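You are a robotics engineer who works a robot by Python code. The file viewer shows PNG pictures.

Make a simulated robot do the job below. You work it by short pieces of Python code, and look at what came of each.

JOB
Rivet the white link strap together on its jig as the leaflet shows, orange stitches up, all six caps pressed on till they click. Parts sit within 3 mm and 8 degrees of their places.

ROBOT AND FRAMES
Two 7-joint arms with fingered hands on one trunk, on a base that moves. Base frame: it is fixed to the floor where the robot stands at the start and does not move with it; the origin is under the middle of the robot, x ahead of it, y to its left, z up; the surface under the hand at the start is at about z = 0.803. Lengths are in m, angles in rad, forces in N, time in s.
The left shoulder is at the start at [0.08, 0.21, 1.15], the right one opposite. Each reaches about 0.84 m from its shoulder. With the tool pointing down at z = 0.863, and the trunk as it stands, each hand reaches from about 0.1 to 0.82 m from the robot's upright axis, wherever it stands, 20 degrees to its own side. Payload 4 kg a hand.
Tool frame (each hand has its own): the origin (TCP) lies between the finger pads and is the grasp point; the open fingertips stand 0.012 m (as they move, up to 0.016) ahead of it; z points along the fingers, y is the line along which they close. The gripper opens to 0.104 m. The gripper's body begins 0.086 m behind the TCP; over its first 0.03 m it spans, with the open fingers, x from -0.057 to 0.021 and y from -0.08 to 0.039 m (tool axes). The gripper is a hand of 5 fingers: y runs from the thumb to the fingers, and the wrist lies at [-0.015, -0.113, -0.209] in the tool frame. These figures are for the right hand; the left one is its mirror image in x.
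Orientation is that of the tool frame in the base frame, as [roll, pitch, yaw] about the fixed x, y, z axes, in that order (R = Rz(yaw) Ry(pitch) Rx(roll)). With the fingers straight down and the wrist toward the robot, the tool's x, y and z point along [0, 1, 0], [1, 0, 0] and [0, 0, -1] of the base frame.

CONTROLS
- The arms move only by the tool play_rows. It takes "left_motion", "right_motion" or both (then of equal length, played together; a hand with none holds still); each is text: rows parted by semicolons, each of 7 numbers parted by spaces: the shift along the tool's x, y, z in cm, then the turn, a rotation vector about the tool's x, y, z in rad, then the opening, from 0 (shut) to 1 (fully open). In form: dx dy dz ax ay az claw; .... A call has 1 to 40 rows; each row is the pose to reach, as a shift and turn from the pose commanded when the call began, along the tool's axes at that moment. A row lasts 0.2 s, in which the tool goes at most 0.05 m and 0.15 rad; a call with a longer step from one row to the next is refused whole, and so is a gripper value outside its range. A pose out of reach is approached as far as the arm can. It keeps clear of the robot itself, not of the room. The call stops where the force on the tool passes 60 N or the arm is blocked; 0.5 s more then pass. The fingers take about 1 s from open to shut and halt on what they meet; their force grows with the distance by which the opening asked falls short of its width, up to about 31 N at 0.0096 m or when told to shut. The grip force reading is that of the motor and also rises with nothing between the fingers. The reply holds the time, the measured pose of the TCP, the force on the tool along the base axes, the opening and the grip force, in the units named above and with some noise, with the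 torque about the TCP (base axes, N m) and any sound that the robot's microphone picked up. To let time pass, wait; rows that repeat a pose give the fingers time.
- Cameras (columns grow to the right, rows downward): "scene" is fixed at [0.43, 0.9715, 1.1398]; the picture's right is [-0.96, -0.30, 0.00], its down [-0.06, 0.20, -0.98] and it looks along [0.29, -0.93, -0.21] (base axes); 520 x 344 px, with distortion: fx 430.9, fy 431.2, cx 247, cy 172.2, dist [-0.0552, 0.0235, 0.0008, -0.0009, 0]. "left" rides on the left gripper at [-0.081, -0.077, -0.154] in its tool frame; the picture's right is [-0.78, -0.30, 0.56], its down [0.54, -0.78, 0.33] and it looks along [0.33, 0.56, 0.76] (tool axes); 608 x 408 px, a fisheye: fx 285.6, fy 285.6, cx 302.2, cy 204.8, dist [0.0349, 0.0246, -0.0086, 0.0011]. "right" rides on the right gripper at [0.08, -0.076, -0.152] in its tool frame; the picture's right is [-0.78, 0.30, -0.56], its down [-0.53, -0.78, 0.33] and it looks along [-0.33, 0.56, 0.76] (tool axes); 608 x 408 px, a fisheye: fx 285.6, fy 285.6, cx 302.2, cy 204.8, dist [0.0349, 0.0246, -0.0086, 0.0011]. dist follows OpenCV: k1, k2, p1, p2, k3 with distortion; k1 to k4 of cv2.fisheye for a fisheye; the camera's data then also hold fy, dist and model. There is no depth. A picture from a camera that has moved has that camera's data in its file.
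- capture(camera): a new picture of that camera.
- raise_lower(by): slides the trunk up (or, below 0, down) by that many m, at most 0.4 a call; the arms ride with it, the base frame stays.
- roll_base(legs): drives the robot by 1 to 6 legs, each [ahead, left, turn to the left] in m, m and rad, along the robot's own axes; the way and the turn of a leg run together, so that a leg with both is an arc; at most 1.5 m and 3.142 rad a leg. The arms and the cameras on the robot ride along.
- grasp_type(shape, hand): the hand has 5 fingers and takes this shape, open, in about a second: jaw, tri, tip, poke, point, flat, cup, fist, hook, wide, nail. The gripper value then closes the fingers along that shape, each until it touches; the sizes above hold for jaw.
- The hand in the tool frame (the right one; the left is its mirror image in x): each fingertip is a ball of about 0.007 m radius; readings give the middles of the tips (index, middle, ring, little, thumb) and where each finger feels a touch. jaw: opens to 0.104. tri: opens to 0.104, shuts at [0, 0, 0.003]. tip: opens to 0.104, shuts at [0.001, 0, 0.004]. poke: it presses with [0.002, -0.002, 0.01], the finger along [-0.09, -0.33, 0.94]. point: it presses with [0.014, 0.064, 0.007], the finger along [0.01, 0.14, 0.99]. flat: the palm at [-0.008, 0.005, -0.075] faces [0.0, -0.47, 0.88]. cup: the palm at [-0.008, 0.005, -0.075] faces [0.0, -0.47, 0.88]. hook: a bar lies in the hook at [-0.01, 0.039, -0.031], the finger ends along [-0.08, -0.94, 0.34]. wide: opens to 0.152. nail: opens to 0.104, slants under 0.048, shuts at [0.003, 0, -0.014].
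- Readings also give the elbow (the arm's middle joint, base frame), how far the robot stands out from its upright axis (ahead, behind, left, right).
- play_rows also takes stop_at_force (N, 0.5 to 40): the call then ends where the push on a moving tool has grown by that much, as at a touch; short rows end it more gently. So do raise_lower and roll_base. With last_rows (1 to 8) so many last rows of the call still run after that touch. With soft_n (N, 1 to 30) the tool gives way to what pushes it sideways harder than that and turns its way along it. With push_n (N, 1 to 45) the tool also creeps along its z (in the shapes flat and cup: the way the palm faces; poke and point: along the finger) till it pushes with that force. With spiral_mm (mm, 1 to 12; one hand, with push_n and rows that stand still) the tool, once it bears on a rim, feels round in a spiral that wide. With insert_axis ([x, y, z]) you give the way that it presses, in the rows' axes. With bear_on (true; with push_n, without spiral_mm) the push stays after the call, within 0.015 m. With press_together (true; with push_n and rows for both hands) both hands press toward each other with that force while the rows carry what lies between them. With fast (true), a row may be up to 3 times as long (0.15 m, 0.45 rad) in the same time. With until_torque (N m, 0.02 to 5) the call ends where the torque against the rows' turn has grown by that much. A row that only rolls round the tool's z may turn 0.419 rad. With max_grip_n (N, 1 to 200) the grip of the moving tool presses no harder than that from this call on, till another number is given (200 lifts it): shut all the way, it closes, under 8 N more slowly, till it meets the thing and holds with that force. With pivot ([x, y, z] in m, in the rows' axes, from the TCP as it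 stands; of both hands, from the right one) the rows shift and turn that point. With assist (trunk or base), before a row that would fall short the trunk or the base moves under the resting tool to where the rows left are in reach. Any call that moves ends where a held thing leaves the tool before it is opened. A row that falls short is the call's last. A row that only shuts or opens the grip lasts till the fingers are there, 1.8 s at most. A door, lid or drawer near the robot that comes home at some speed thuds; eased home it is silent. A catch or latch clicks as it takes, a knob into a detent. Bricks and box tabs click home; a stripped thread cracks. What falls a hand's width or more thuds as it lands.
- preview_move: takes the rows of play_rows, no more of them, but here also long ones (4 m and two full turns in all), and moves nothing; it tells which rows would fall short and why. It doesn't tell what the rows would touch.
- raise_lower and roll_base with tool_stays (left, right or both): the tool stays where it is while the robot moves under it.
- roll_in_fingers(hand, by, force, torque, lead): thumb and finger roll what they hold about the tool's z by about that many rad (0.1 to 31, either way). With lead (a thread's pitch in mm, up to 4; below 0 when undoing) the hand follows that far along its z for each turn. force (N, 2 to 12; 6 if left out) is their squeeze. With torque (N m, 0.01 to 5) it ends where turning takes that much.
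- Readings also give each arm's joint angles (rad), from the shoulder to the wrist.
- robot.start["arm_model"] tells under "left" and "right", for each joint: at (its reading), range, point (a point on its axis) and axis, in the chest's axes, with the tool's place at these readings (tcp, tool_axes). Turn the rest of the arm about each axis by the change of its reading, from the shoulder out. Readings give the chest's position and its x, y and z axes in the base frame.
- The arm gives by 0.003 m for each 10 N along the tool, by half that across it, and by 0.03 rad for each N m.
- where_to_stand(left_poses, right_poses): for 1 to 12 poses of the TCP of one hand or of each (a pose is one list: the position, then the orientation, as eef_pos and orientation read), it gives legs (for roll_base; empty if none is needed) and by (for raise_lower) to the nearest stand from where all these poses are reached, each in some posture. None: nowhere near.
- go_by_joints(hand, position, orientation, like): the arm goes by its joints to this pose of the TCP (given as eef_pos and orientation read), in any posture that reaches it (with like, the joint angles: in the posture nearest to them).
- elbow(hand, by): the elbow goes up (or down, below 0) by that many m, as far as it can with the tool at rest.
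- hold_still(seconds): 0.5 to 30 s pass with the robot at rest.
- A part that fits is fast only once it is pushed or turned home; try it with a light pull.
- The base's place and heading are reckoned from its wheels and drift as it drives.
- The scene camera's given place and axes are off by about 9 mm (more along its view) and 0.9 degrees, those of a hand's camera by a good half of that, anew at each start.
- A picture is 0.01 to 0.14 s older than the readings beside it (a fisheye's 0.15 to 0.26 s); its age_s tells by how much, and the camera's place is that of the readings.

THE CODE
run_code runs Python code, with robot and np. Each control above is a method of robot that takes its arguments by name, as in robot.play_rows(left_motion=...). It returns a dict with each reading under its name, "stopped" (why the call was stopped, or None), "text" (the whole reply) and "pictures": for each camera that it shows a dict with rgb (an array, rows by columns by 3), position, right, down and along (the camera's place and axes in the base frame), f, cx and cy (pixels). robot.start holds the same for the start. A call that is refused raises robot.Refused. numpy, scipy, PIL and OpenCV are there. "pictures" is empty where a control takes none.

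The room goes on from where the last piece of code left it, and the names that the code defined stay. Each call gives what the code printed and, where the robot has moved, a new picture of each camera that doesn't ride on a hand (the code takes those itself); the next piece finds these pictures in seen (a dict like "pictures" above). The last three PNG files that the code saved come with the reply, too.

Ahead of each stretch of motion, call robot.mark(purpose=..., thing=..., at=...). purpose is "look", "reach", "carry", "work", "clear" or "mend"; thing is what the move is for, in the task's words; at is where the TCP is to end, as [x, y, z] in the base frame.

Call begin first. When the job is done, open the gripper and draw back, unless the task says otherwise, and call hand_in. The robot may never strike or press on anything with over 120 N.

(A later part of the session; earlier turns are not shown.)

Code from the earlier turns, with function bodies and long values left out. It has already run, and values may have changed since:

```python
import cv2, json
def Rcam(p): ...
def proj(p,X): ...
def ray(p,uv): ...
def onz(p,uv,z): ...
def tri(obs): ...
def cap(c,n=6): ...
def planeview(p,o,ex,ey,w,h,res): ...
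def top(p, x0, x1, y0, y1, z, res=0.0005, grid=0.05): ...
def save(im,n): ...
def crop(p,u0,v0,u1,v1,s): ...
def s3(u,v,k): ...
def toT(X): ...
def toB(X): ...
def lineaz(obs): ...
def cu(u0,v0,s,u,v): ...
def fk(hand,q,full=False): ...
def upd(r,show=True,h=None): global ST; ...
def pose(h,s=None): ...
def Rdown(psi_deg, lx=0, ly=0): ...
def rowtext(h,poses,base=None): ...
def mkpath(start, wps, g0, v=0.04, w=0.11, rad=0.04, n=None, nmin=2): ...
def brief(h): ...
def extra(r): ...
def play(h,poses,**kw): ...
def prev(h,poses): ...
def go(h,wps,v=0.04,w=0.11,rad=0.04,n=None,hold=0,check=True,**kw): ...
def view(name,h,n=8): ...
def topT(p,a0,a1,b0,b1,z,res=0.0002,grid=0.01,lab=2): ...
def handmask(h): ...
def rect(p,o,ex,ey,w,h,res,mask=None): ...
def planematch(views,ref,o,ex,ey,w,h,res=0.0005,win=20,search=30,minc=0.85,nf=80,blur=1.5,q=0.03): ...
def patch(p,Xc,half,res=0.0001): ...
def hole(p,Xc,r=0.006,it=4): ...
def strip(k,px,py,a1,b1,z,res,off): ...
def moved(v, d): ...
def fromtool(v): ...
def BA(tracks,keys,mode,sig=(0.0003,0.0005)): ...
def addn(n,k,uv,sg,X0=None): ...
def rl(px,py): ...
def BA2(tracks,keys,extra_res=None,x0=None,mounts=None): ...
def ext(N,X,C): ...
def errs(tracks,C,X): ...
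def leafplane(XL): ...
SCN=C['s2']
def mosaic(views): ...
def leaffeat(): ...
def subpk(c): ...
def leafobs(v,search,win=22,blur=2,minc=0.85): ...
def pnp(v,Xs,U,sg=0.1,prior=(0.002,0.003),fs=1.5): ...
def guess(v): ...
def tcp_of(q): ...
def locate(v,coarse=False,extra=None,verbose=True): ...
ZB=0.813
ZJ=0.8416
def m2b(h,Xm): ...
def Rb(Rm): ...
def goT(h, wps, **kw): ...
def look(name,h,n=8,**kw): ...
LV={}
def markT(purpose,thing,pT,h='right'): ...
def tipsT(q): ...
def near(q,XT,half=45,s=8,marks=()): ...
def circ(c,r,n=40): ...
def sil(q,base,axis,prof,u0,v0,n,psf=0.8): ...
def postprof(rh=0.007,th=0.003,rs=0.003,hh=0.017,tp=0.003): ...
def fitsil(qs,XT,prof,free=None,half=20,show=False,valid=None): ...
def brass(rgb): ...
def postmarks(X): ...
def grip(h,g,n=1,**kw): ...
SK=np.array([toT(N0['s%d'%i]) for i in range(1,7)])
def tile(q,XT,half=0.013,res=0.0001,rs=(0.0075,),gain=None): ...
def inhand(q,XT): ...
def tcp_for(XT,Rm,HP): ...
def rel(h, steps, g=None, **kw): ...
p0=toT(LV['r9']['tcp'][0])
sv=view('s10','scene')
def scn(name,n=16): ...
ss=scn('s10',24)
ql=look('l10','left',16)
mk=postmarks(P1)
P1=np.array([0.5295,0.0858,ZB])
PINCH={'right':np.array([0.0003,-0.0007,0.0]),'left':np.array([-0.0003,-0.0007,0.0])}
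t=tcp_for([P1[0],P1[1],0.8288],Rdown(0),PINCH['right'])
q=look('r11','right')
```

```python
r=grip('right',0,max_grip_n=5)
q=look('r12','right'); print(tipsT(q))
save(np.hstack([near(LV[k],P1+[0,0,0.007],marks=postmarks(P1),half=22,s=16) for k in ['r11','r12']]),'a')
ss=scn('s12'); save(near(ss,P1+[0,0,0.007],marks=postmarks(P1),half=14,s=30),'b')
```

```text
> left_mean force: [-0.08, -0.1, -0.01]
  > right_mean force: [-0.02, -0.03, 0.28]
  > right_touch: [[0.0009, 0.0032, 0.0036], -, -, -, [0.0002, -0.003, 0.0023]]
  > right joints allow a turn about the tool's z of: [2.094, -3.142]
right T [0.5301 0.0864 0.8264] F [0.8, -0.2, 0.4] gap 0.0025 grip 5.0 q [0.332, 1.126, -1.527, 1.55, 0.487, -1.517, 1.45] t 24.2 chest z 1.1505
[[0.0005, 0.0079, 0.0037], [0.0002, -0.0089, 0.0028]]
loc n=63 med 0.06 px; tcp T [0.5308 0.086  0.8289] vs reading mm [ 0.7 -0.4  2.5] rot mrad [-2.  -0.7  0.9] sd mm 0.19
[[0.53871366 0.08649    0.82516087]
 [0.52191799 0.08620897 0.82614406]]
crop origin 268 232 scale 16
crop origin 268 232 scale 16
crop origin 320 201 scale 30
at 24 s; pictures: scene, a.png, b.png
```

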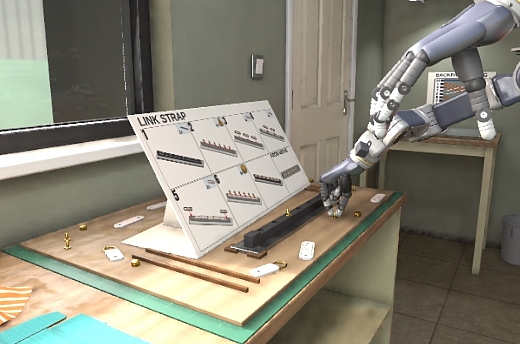

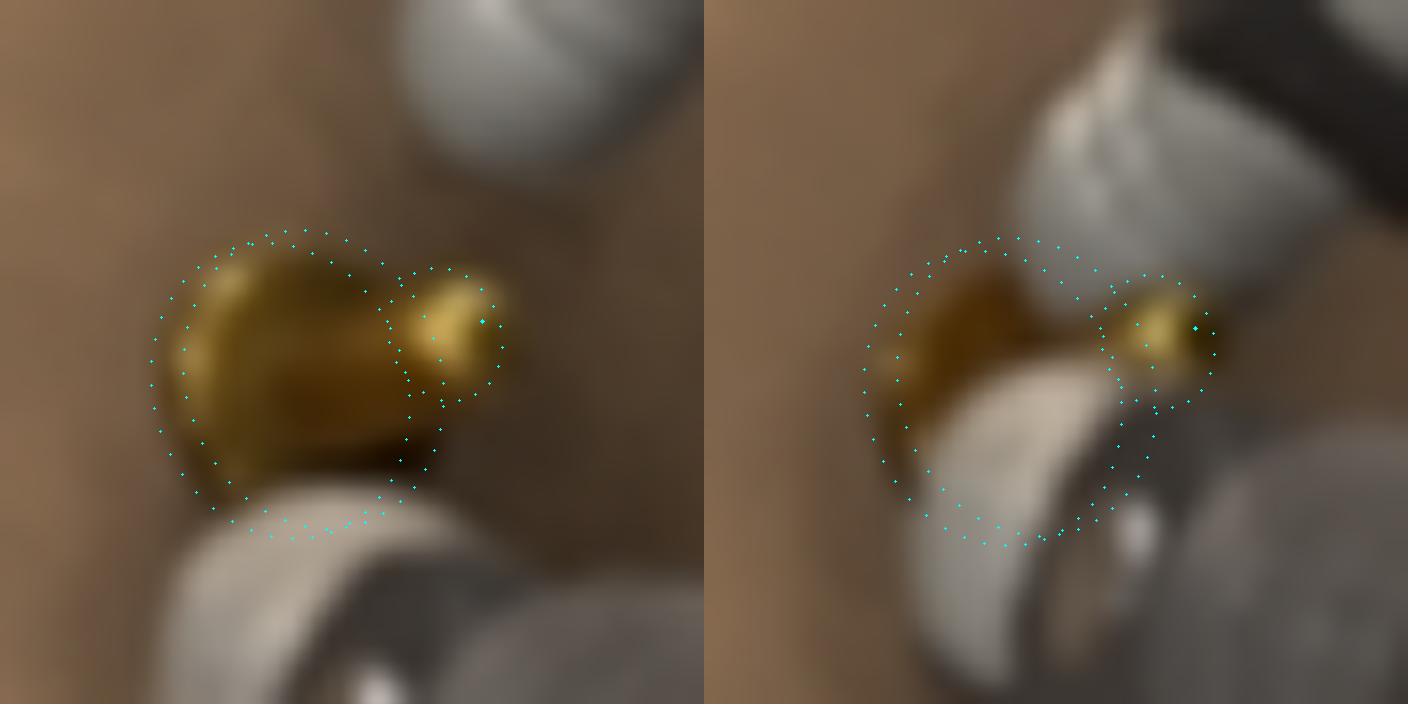

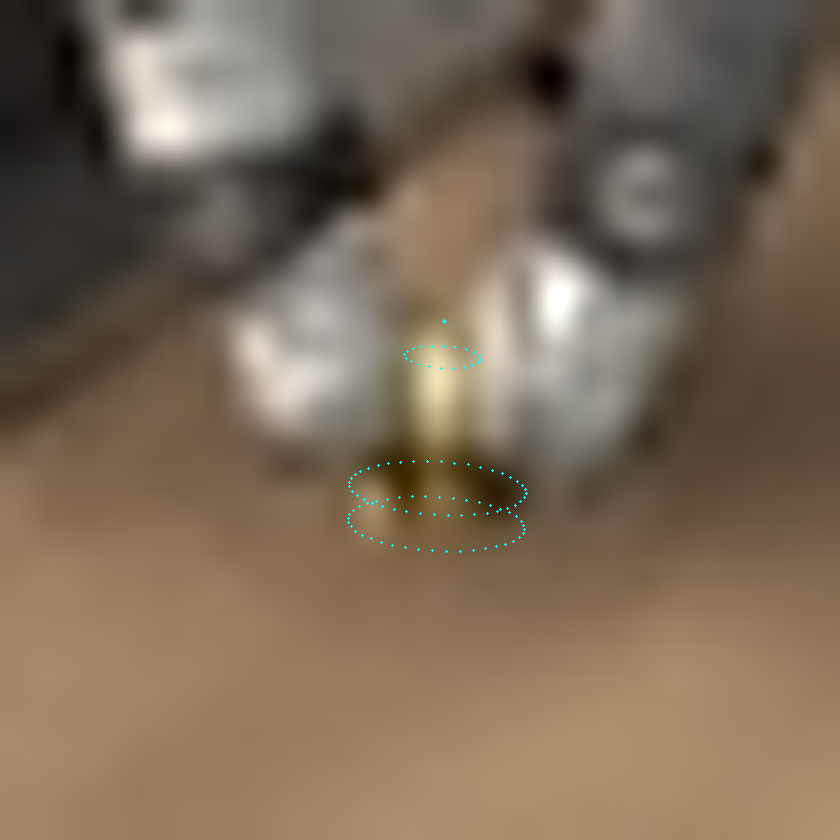

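```python
ZB=0.8138
def postprof(rh=0.0068,th=0.0024,rs=0.003,hh=0.017,tp=0.003): return [(0,rh),(th,rh),(th,rs),(hh-tp,rs),(hh-tp*0.3,rs*0.72),(hh,rs*0.2)]
def postmarks(X): return [circ(np.array(X)+[0,0,0.0024],0.0068),circ(np.array(X)+[0,0,0.0],0.0068),circ(np.array(X)+[0,0,0.014],0.003,20),np.array(X)+[0,0,0.017]]
HP=inhand(LV['r12'],[0.5292,0.0858,ZB]); print(HP)
t=tcp_for([SK[3,0],SK[3,1],ZJ+0.002],Rdown(0),HP); p0=toT(LV['r12']['tcp'][0])
markT('carry','second post to recess 4',t-[0,0,0.0045])
goT('right',[(p0+[0,0,0.048],Rdown(0),0),(t+[0,0,0.02],None,0),(t,None,0)],v=0.028,rad=0.022,hold=1)
q=look('r13','right'); X=toT(q['tcp'][0]+q['tcp'][1]@HP); print('post base',X,SK[3])
save(near(q,X+[0,0,0.004],marks=postmarks(X)+[circ(SK[3],0.0075)],half=24,s=20),'a')
ss=scn('s13'); save(near(ss,X+[0,0,0.004],marks=postmarks(X)+[circ(SK[3],0.0075)],half=14,s=30),'b')
save(near(q,SK[2],marks=postmarks(SK[2]-[0,0,0.0024])+[circ(SK[2],0.0075)],half=20,s=20),'c')
```

```text
[-0.00018916 -0.00155673  0.01510836]
  > right_touch: [[0.0011, 0.003, 0.0043], -, -, -, [0.0002, -0.0029, 0.0023]]
  > right joints allow a turn about the tool's z of: [1.222, -2.094]
right T [0.6002 0.1375 0.8573] F [0.1, 0.2, 0.0] gap 0.0043 grip 4.6 q [0.119, 1.25, -1.401, 1.175, 0.585, -1.41, 1.309] t 26.5 chest z 1.1504
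loc n=70 med 0.07 px; tcp T [0.6006 0.1375 0.8587] vs reading mm [ 0.4 -0.1  1.4] rot mrad [-0.3  2.3  0.5] sd mm 0.09
post base [0.599078   0.13723273 0.84359799] [0.59928059 0.13643158 0.84166423]
crop origin 264 231 scale 20
crop origin 285 191 scale 30
crop origin 198 193 scale 20
at 27 s; pictures: scene, a.png, b.png, c.png
```

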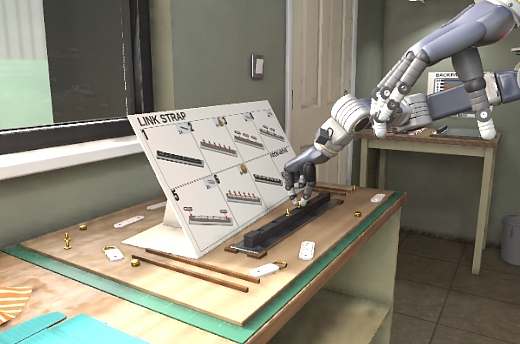

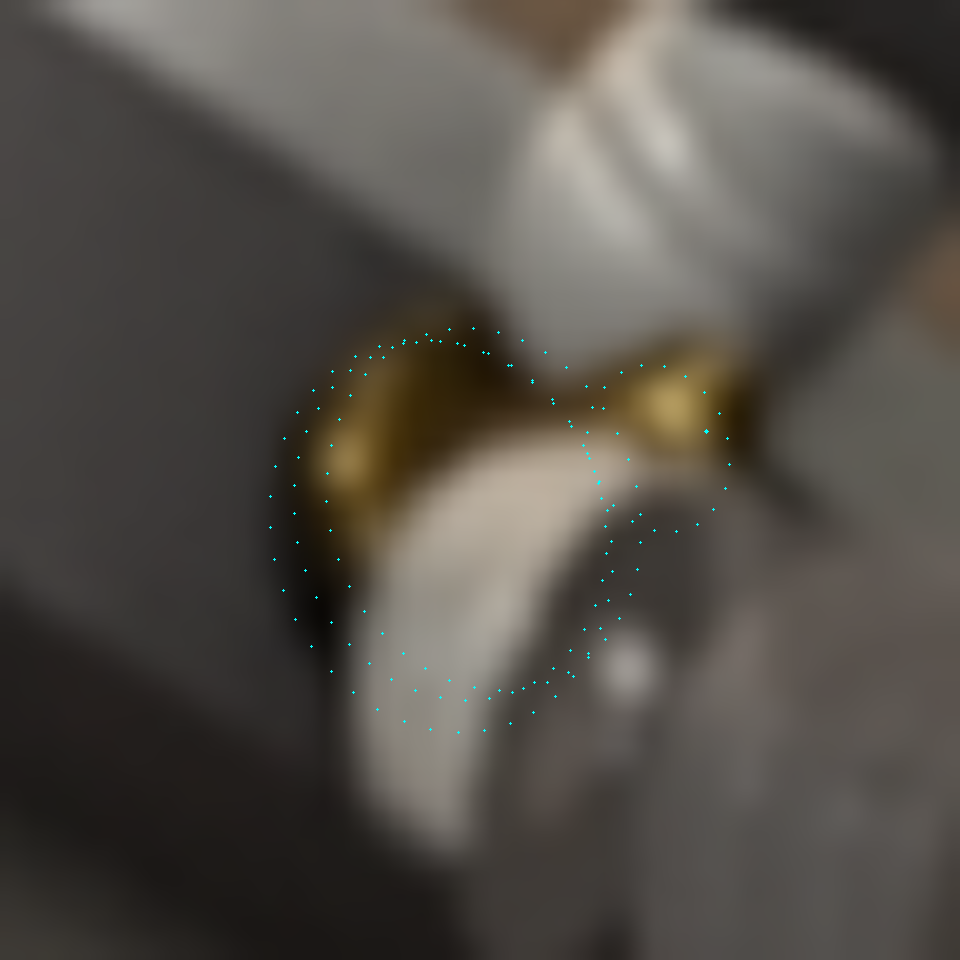

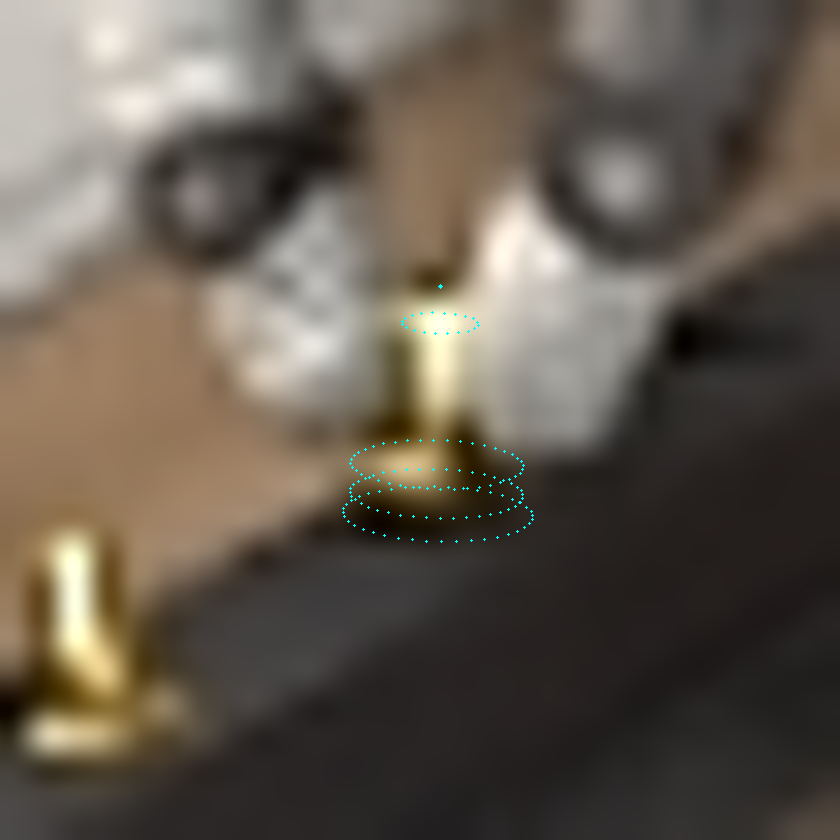

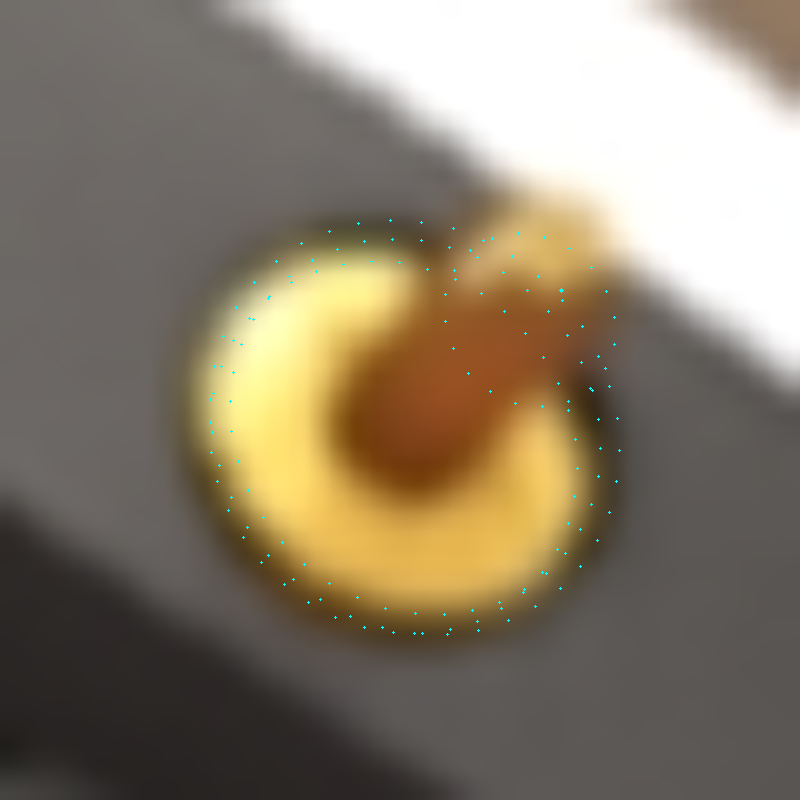

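```python
q=look('r13','right',24)
save(np.hstack([tile(q,SK[2]+[0,0,0.0005],half=0.013,res=0.00005,rs=(0.007,)),tile(LV['r11'],P1+[0,0,0.0015],half=0.013,res=0.00005,rs=(0.007,)),tile(q,SK[3]+[0,0,0.003],half=0.013,res=0.00005,rs=(0.007,),gain=60)]),'a')
save(np.hstack([tile(q,SK[i],half=0.013,res=0.00005,gain=60) for i in [0,1,5]]),'b')
```

```text
loc n=70 med 0.07 px; tcp T [0.6006 0.1375 0.8587] vs reading mm [ 0.4 -0.1  1.4] rot mrad [-0.3  2.3  0.5] sd mm 0.09
at 27 s; pictures: a.png, b.png
```

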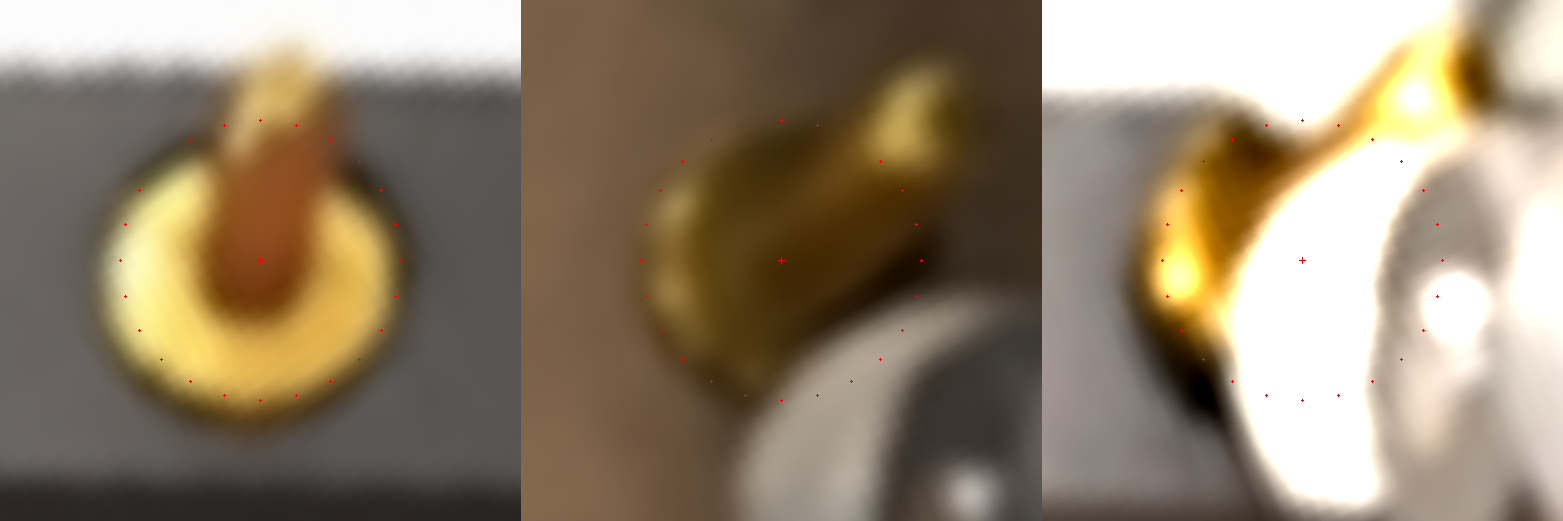

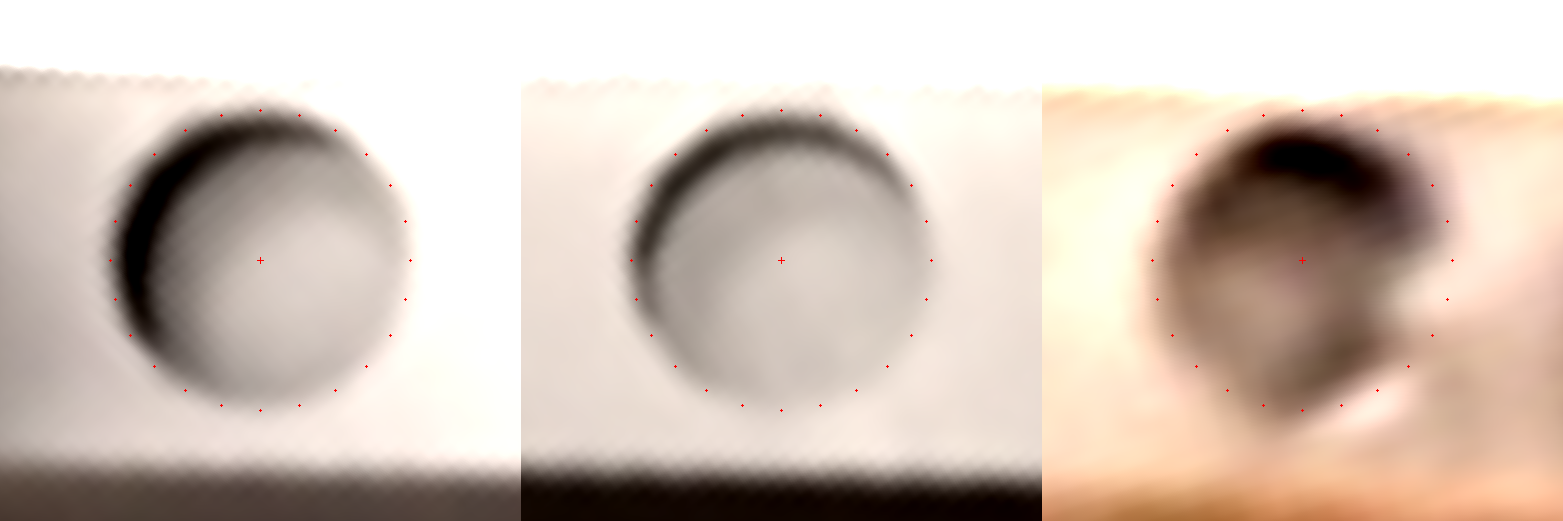

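```python
def postprof(rh=0.007,th=0.0024,rs=0.003,hh=0.017,tp=0.003): return [(0,rh),(th,rh),(th,rs),(hh-tp,rs),(hh-tp*0.3,rs*0.72),(hh,rs*0.2)]
def postmarks(X): return [circ(np.array(X)+[0,0,0.0024],0.007),circ(np.array(X)+[0,0,0.0],0.007),circ(np.array(X)+[0,0,0.014],0.003,20),np.array(X)+[0,0,0.017]]
HP=inhand(LV['r13'],[0.5999,0.1372,0.8436]); print(HP)
rel('right',[(-0.0006,-0.0008,-0.001),(-0.0006,-0.0008,-0.001)])
q=look('r14','right',16); X=toT(q['tcp'][0]+q['tcp'][1]@HP); print('post base',X,SK[3],(X-SK[3])*1000)
save(tile(q,[SK[3,0],SK[3,1],X[2]+0.001],half=0.013,res=0.00004,rs=(0.007,),gain=70),'a')
```

```text
[-0.00022127 -0.00073387  0.01510754]
  > right_touch: [[0.0011, 0.0029, 0.004], -, -, -, [-0.0001, -0.0025, 0.0035]]
  > right joints allow a turn about the tool's z of: [1.222, -2.094]
right T [0.5994 0.1368 0.8559] F [0.1, 0.6, 0.2] gap 0.0043 grip 4.7 q [0.124, 1.246, -1.403, 1.182, 0.581, -1.412, 1.312] t 27.1 chest z 1.1504
loc n=70 med 0.06 px; tcp T [0.5993 0.1365 0.8571] vs reading mm [-0.1 -0.3  1.2] rot mrad [0.2 1.6 1.3] sd mm 0.09
post base [0.59861122 0.13626174 0.84195766] [0.59928059 0.13643158 0.84166423] [-0.66936897 -0.16984251  0.29343719]
at 27 s; pictures: scene, a.png
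```

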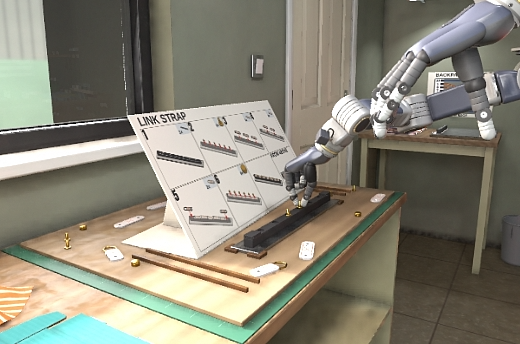

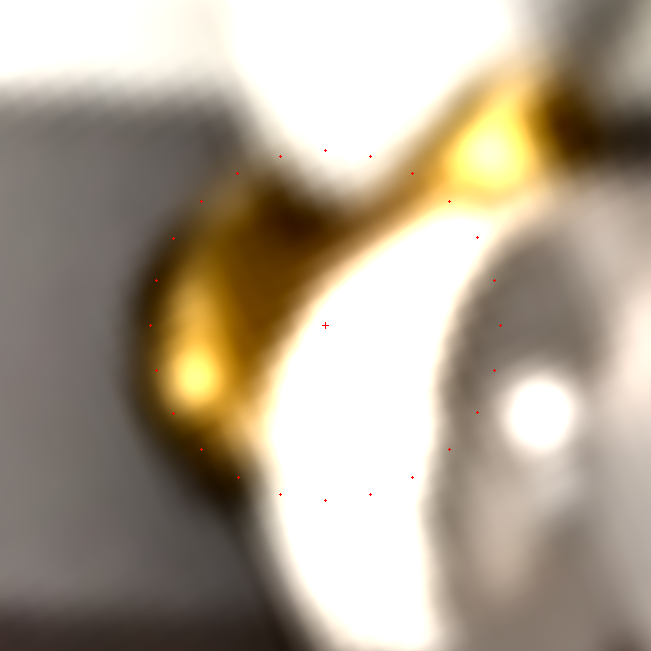

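```python
rel('right',[(0.0008,0.0002,0),(0.0008,0.0002,-0.0004),(0.0008,0.0002,-0.0014),(0.0008,0.0002,-0.0024),(0.0008,0.0002,-0.0029),(0.0008,0.0002,-0.0029),(0.0008,0.0002,-0.0029)])
q=look('r15','right',16); X=toT(q['tcp'][0]+q['tcp'][1]@HP); print('post base',X,SK[3],(X-SK[3])*1000)
save(np.hstack([tile(q,[SK[3,0],SK[3,1],ZJ],half=0.013,res=0.00004,rs=(0.007,),gain=80)]),'a')
save(np.hstack([cv2.resize(LV[k]['rgb'][230:280,262:312],None,fx=14,fy=14,interpolation=cv2.INTER_CUBIC) for k in ['r14','r15']]),'b')
ss=scn('s15'); save(near(ss,X+[0,0,0.004],marks=postmarks(X)+[circ(SK[3],0.0075)],half=14,s=30),'c')
```

```text
> left_mean force: [0.06, -0.12, 0.4]
  > right_mean force: [-0.52, 0.02, 0.59]
  > right_touch: [[0.0009, 0.003, 0.0051], -, -, -, [0.0001, -0.003, 0.0035]]
  > right joints allow a turn about the tool's z of: [1.222, -2.094]
right T [0.6008 0.1379 0.8528] F [0.2, -0.8, 0.6] gap 0.0041 grip 5.2 q [0.119, 1.241, -1.405, 1.169, 0.578, -1.401, 1.311] t 28.6 chest z 1.1504
loc n=68 med 0.05 px; tcp T [0.6004 0.1369 0.8532] vs reading mm [-0.4 -0.9  0.4] rot mrad [-0.   1.3  1. ] sd mm 0.09
post base [0.59968619 0.13665642 0.83807052] [0.59928059 0.13643158 0.84166423] [ 0.40560281  0.22484145 -3.59370709]
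crop origin 284 193 scale 30
at 29 s; pictures: scene, a.png, b.png, c.png
```

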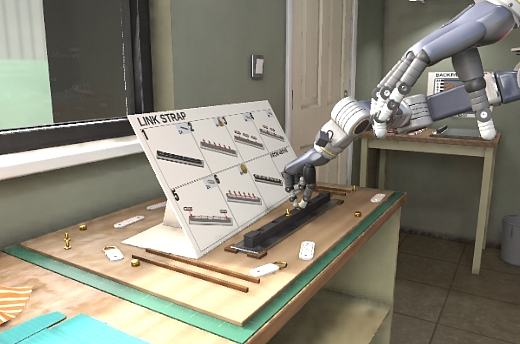

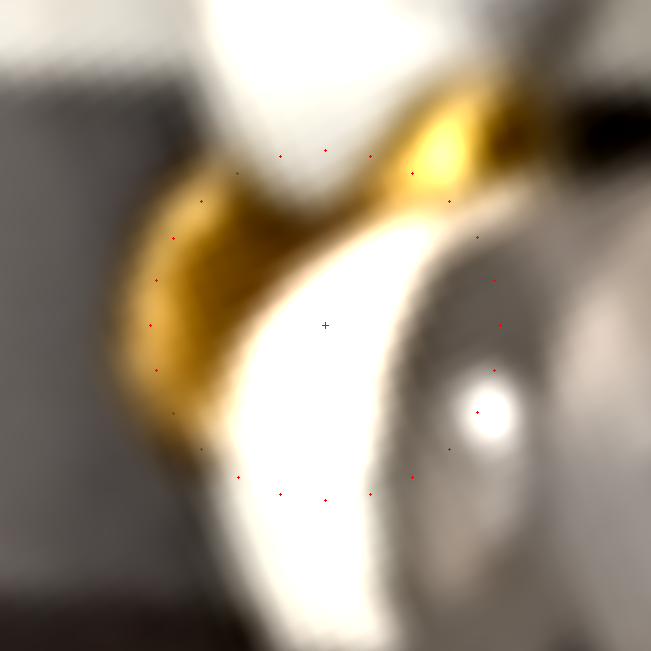

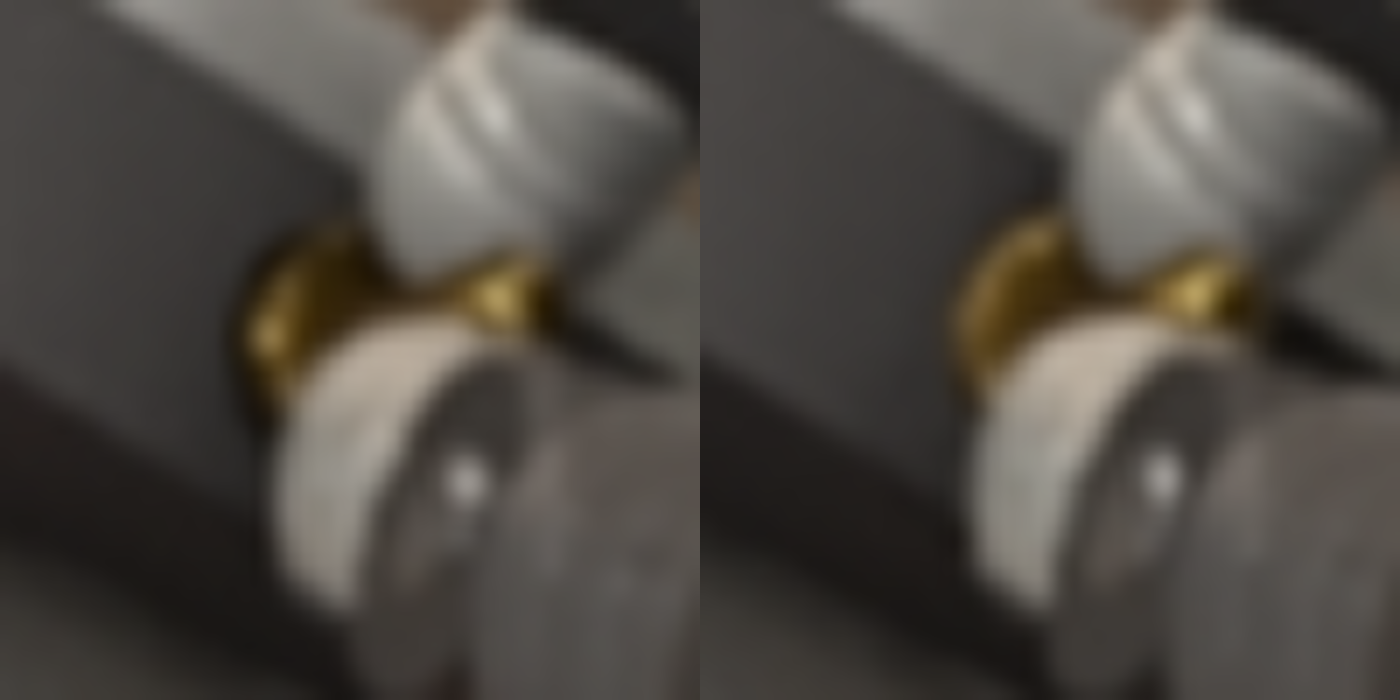

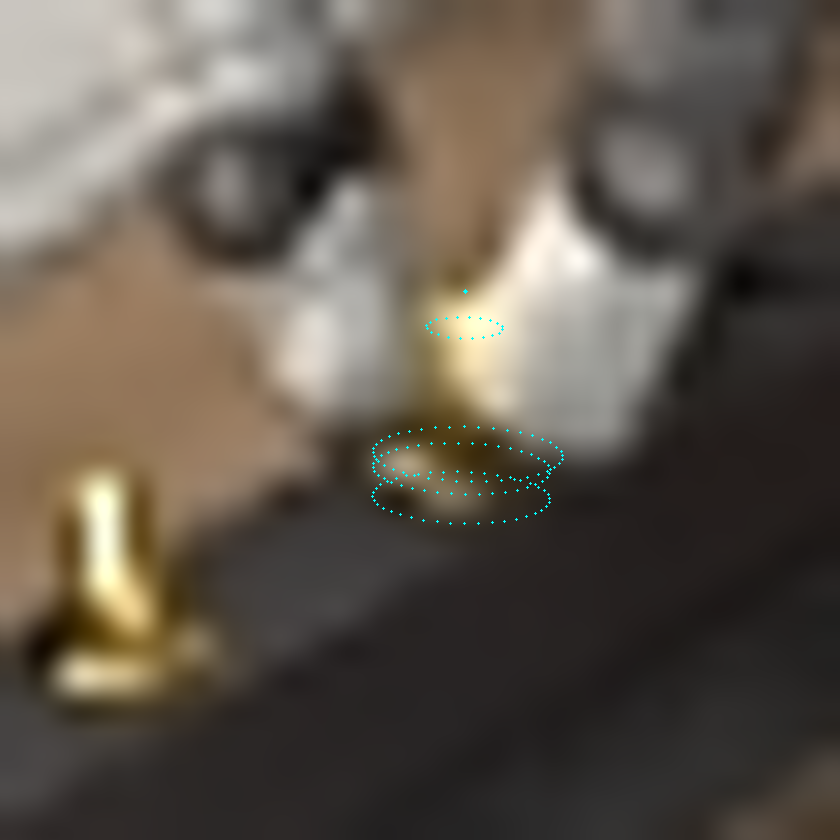

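```python
rel('right',[(-0.0003,-0.001,0),(-0.0005,-0.0017,0),(-0.0005,-0.0017,0)])
q=look('r16','right',16); X=toT(q['tcp'][0]+q['tcp'][1]@HP); print('post base',X,SK[3],(X-SK[3])*1000)
save(np.hstack([tile(LV[k],[SK[3,0],SK[3,1],ZJ],half=0.013,res=0.00004,rs=(0.007,),gain=80) for k in ['r15','r16']]),'a')
```

```text
> right_touch: [[0.0011, 0.0024, 0.0041], -, -, -, [0.0013, -0.0037, 0.0029]]
  > right joints allow a turn about the tool's z of: [1.222, -2.094]
right T [0.5994 0.1352 0.8518] F [0.3, 0.4, -0.3] gap 0.004 grip 4.8 q [0.127, 1.239, -1.405, 1.182, 0.576, -1.405, 1.312] t 29.3 chest z 1.1504
loc n=68 med 0.06 px; tcp T [0.5996 0.1348 0.8536] vs reading mm [ 0.2 -0.4  1.8] rot mrad [0.7 0.9 0.1] sd mm 0.09
post base [0.59887543 0.1345     0.83849542] [0.59928059 0.13643158 0.84166423] [-0.40515626 -1.93158115 -3.16881232]
at 29 s; pictures: scene, a.png
```

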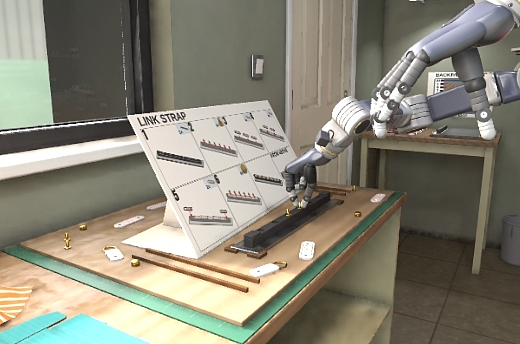

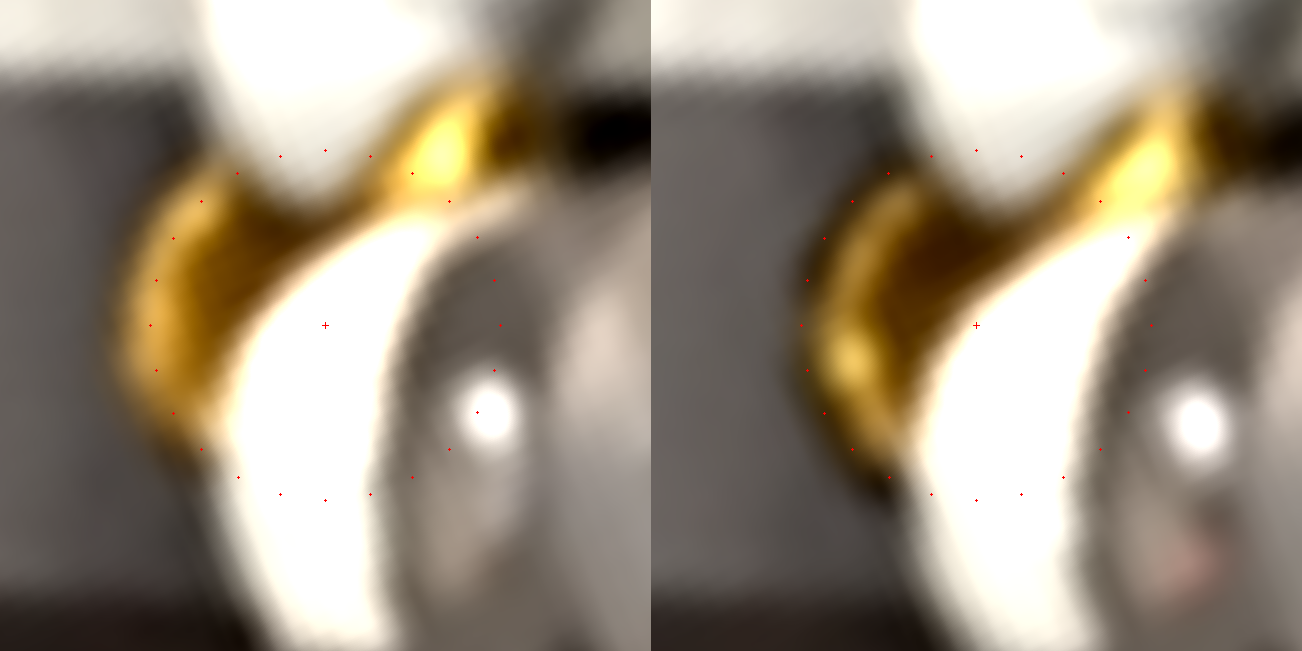

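```python
p0=toT(LV['r16']['tcp'][0]); markT('clear','second post',p0+[0,0,0.02]); r=grip('right',0.17)
t=tcp_for([SK[2,0]+0.001,SK[2,1]+0.0002,0.8556],Rdown(0),PINCH['right'])
markT('mend','first post, leaning in its recess',t)
goT('right',[(p0+[0,0,0.024],Rdown(0),0.17),(t+[0,0,0.022],None,0.17),(t,None,0.17)],v=0.02,rad=0.012,hold=1)
q=look('r17','right',12); print(tipsT(q),t)
save(near(q,SK[2]+[0,0,0.004],marks=postmarks(SK[2]-[0,0,0.0024])+[tipsT(q)],half=30,s=14),'a')
ss=scn('s17'); save(near(ss,(SK[2]+SK[3])/2+[0,0,0.004],marks=postmarks(SK[2]-[0,0,0.0024])+postmarks(SK[3]-[0,0,0.0024]),half=20,s=24),'b')
```

```text
> left_mean force: [-0.04, -0.21, 0.28]
  > right_mean force: [0.16, 0.16, 0.1]
  > right joints allow a turn about the tool's z of: [1.222, -2.094]
right T [0.5994 0.1351 0.8517] F [1.0, 0.3, 0.2] gap 0.0182 grip 0.1 q [0.126, 1.239, -1.405, 1.182, 0.576, -1.405, 1.312] t 30.8 chest z 1.1504
[[-0.0003, 0.0163, 0.0041], [-0.001, -0.0168, 0.0039]]
  > right joints allow a turn about the tool's z of: [0.698, -1.92]
right T [0.6013 0.1964 0.8541] F [-1.6, 0.5, 0.3] gap 0.0185 grip 0.0 q [-0.086, 1.299, -1.388, 0.941, 0.618, -1.365, 1.318] t 32.9 chest z 1.1467
loc n=56 med 0.07 px; tcp T [0.6012 0.1947 0.8564] vs reading mm [-0.1 -1.7  2.3] rot mrad [0.7 2.2 1. ] sd mm 0.11
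[[0.61754434 0.19437431 0.85232988]
 [0.58444347 0.193705   0.85248497]] [0.60204795 0.19595212 0.8556    ]
crop origin 257 223 scale 14
crop origin 273 189 scale 24
at 33 s; pictures: scene, a.png, b.png
```

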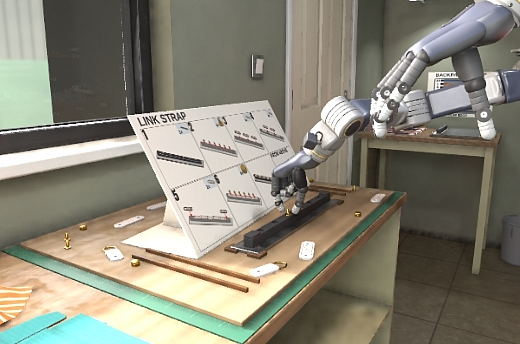

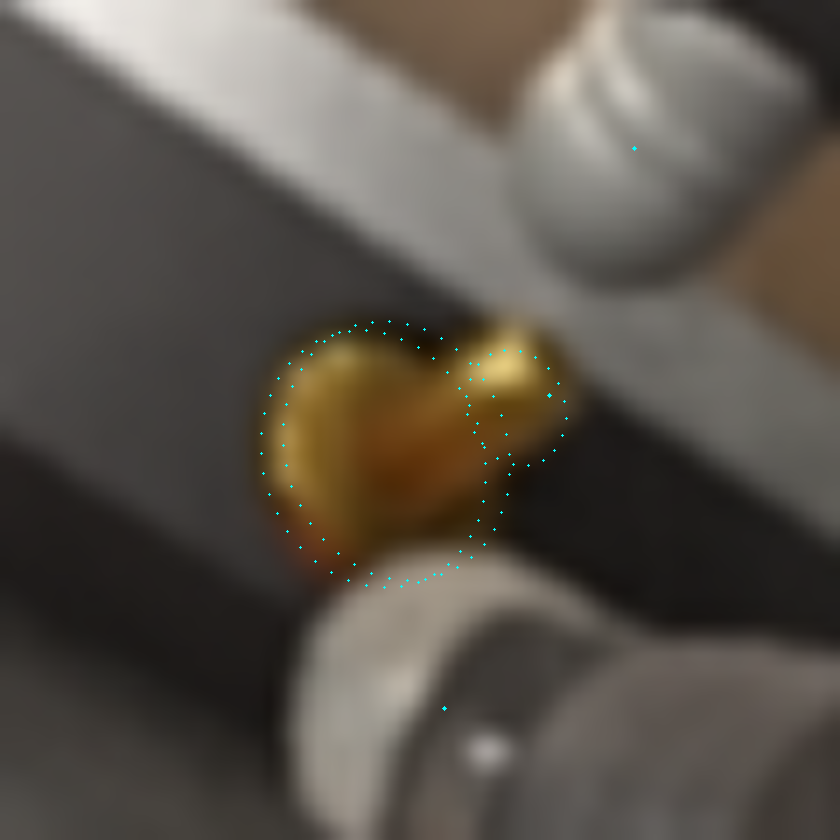

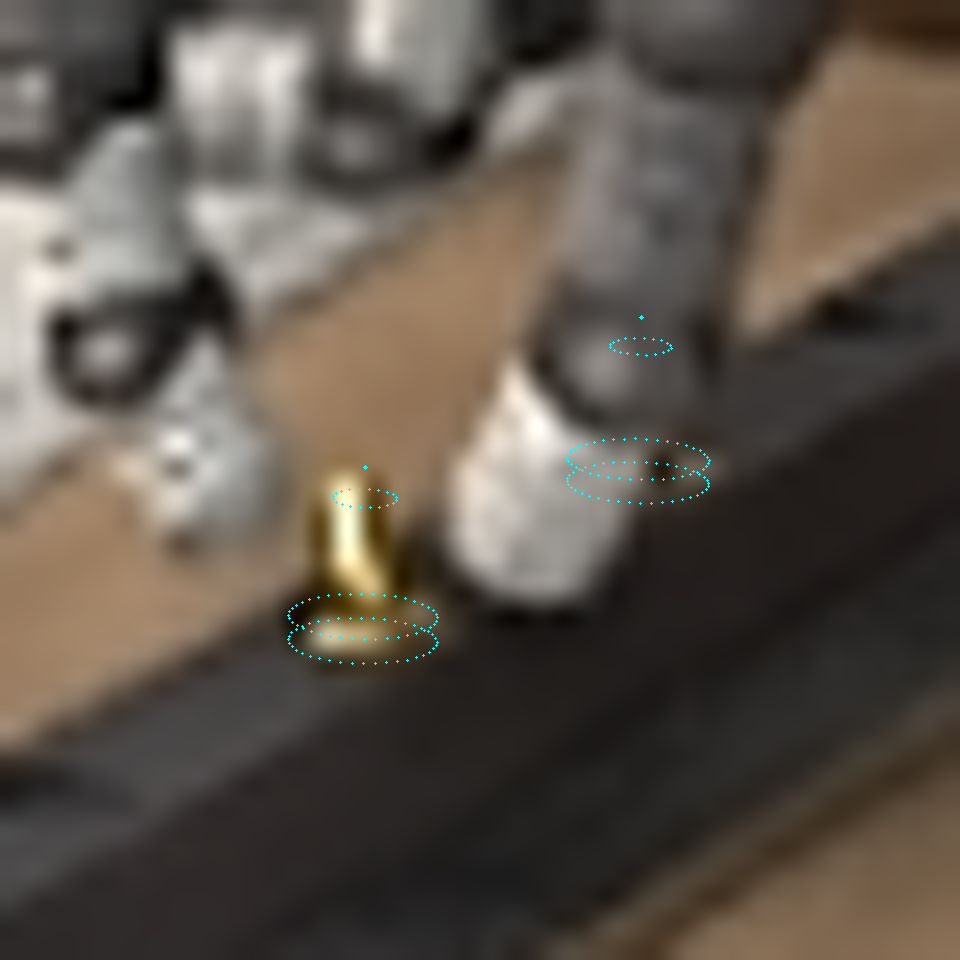

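```python
rel('right',[(0.0006,0.0009,-0.0006),(0.0006,0.0009,-0.0006)])
r=grip('right',0,max_grip_n=5)
q=look('r18','right',12); print(tipsT(q))
rel('right',[(0.0008,-0.0002,0),(0.0015,-0.0004,0),(0.0015,-0.0004,0)])
q=look('r19','right',12); print(tipsT(q))
save(np.hstack([tile(LV[k],[SK[2,0],SK[2,1],ZJ],half=0.013,res=0.00005,rs=(0.007,),gain=80) for k in ['r17','r18','r19']]),'a')
ss=scn('s19'); save(near(ss,SK[2]+[0,0,0.004],marks=postmarks(SK[2]-[0,0,0.0024]),half=14,s=30),'b')
```

```text
> right joints allow a turn about the tool's z of: [0.698, -1.745]
right T [0.6022 0.1961 0.8538] F [-0.2, 0.4, -0.5] gap 0.0185 grip 0.0 q [-0.091, 1.299, -1.386, 0.93, 0.616, -1.36, 1.314] t 33.6 chest z 1.1467
  > left_mean force: [-0.11, -0.06, -0.14]
  > right_mean force: [0.08, -0.18, 0.28]
  > right_touch: [[0.0013, 0.0004, 0.0043], -, -, -, [0.0009, -0.0042, 0.0021]]
  > right joints allow a turn about the tool's z of: [0.698, -1.745]
right T [0.6024 0.1961 0.8539] F [-0.1, -0.5, 0.0] gap 0.0019 grip 2.9 q [-0.091, 1.299, -1.386, 0.929, 0.618, -1.36, 1.314] t 35.1 chest z 1.1467
[[0.0009, 0.0061, 0.0042], [-0.0008, -0.0103, 0.0025]]
loc n=56 med 0.07 px; tcp T [0.6022 0.1957 0.8553] vs reading mm [-0.3 -0.4  1.4] rot mrad [0.3 1.8 1.3] sd mm 0.11
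[[0.60826032 0.19658627 0.85107686]
 [0.59185628 0.19490223 0.85275356]]
  > right_touch: [[0.0014, 0.0005, 0.0039], -, -, -, [0.0011, -0.004, 0.004]]
  > right joints allow a turn about the tool's z of: [0.698, -1.745]
right T [0.6039 0.1962 0.8539] F [-0.4, 0.3, -0.1] gap 0.0 grip 3.4 q [-0.094, 1.3, -1.382, 0.922, 0.618, -1.354, 1.309] t 35.9 chest z 1.1467
loc n=56 med 0.07 px; tcp T [0.6036 0.196  0.8551] vs reading mm [-0.3 -0.3  1.2] rot mrad [-0.   2.1  0.3] sd mm 0.11
[[0.61099858 0.19783226 0.84992215]
 [0.59329274 0.19515435 0.85260584]]
crop origin 273 198 scale 30
at 36 s; pictures: scene, a.png, b.png
```

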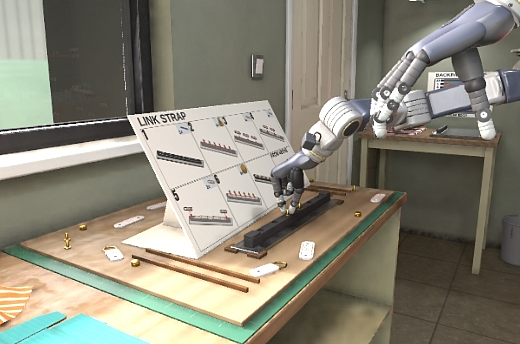

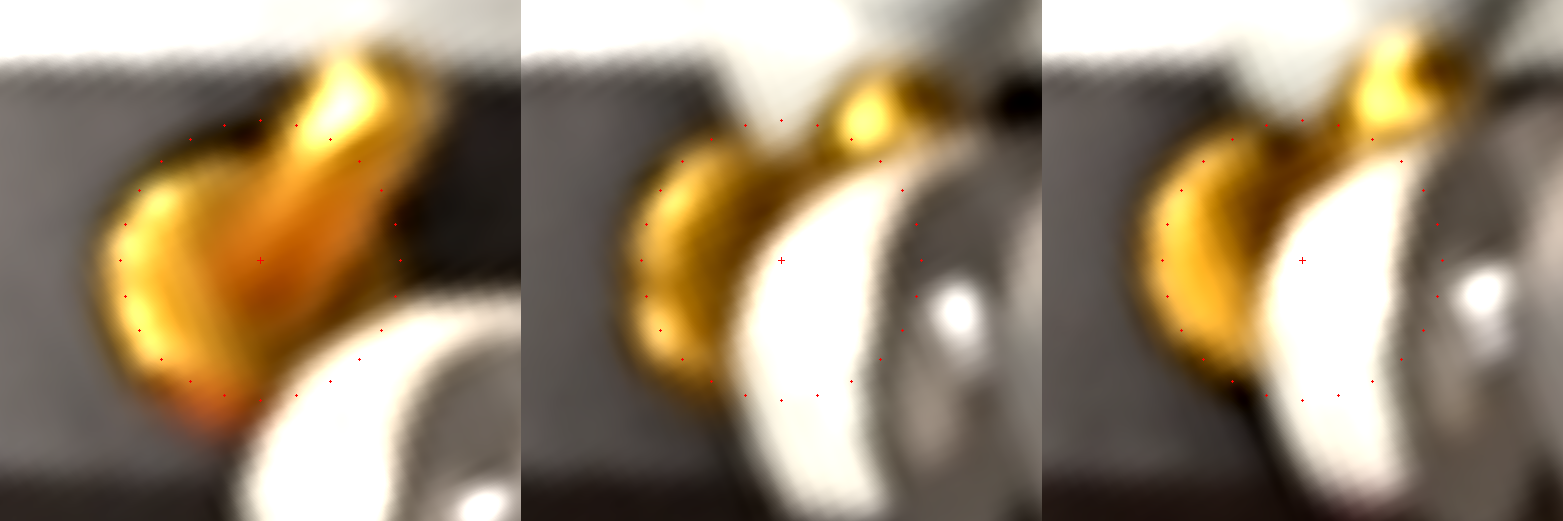

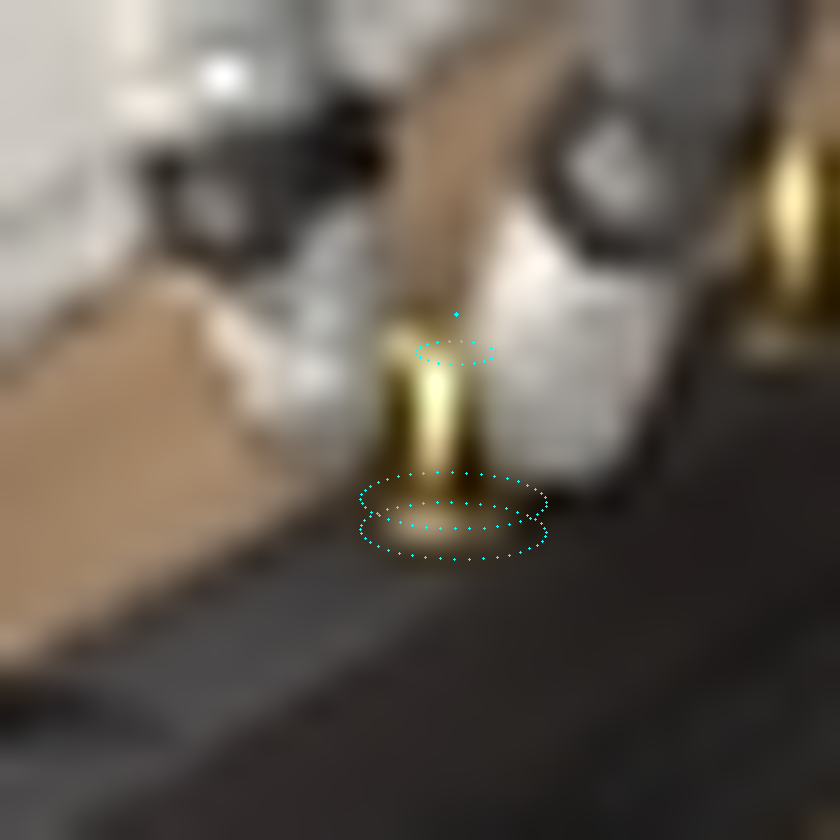

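```python
rel('right',[(-0.0003,-0.0007,0),(-0.0004,-0.0012,0),(-0.0004,-0.0012,0)])
q=look('r20','right',12); print(tipsT(q))
save(np.hstack([tile(LV[k],[SK[2,0],SK[2,1],ZJ],half=0.013,res=0.00005,rs=(0.007,),gain=80) for k in ['r19','r20']]),'a')
```

```text
> right_touch: [[0.0023, 0.0008, 0.0041], -, -, -, [0.0011, -0.0035, 0.004]]
  > right joints allow a turn about the tool's z of: [0.698, -1.745]
right T [0.6031 0.1959 0.8549] F [0.5, 0.6, -0.2] gap 0.0 grip 2.9 q [-0.087, 1.3, -1.384, 0.93, 0.618, -1.358, 1.311] t 36.7 chest z 1.1467
loc n=56 med 0.07 px; tcp T [0.6034 0.1949 0.8558] vs reading mm [ 0.4 -1.1  0.9] rot mrad [0.7 1.1 1.8] sd mm 0.11
[[0.60954211 0.19633573 0.85113184]
 [0.59353926 0.19444077 0.85219864]]
at 37 s; pictures: scene, a.png
```

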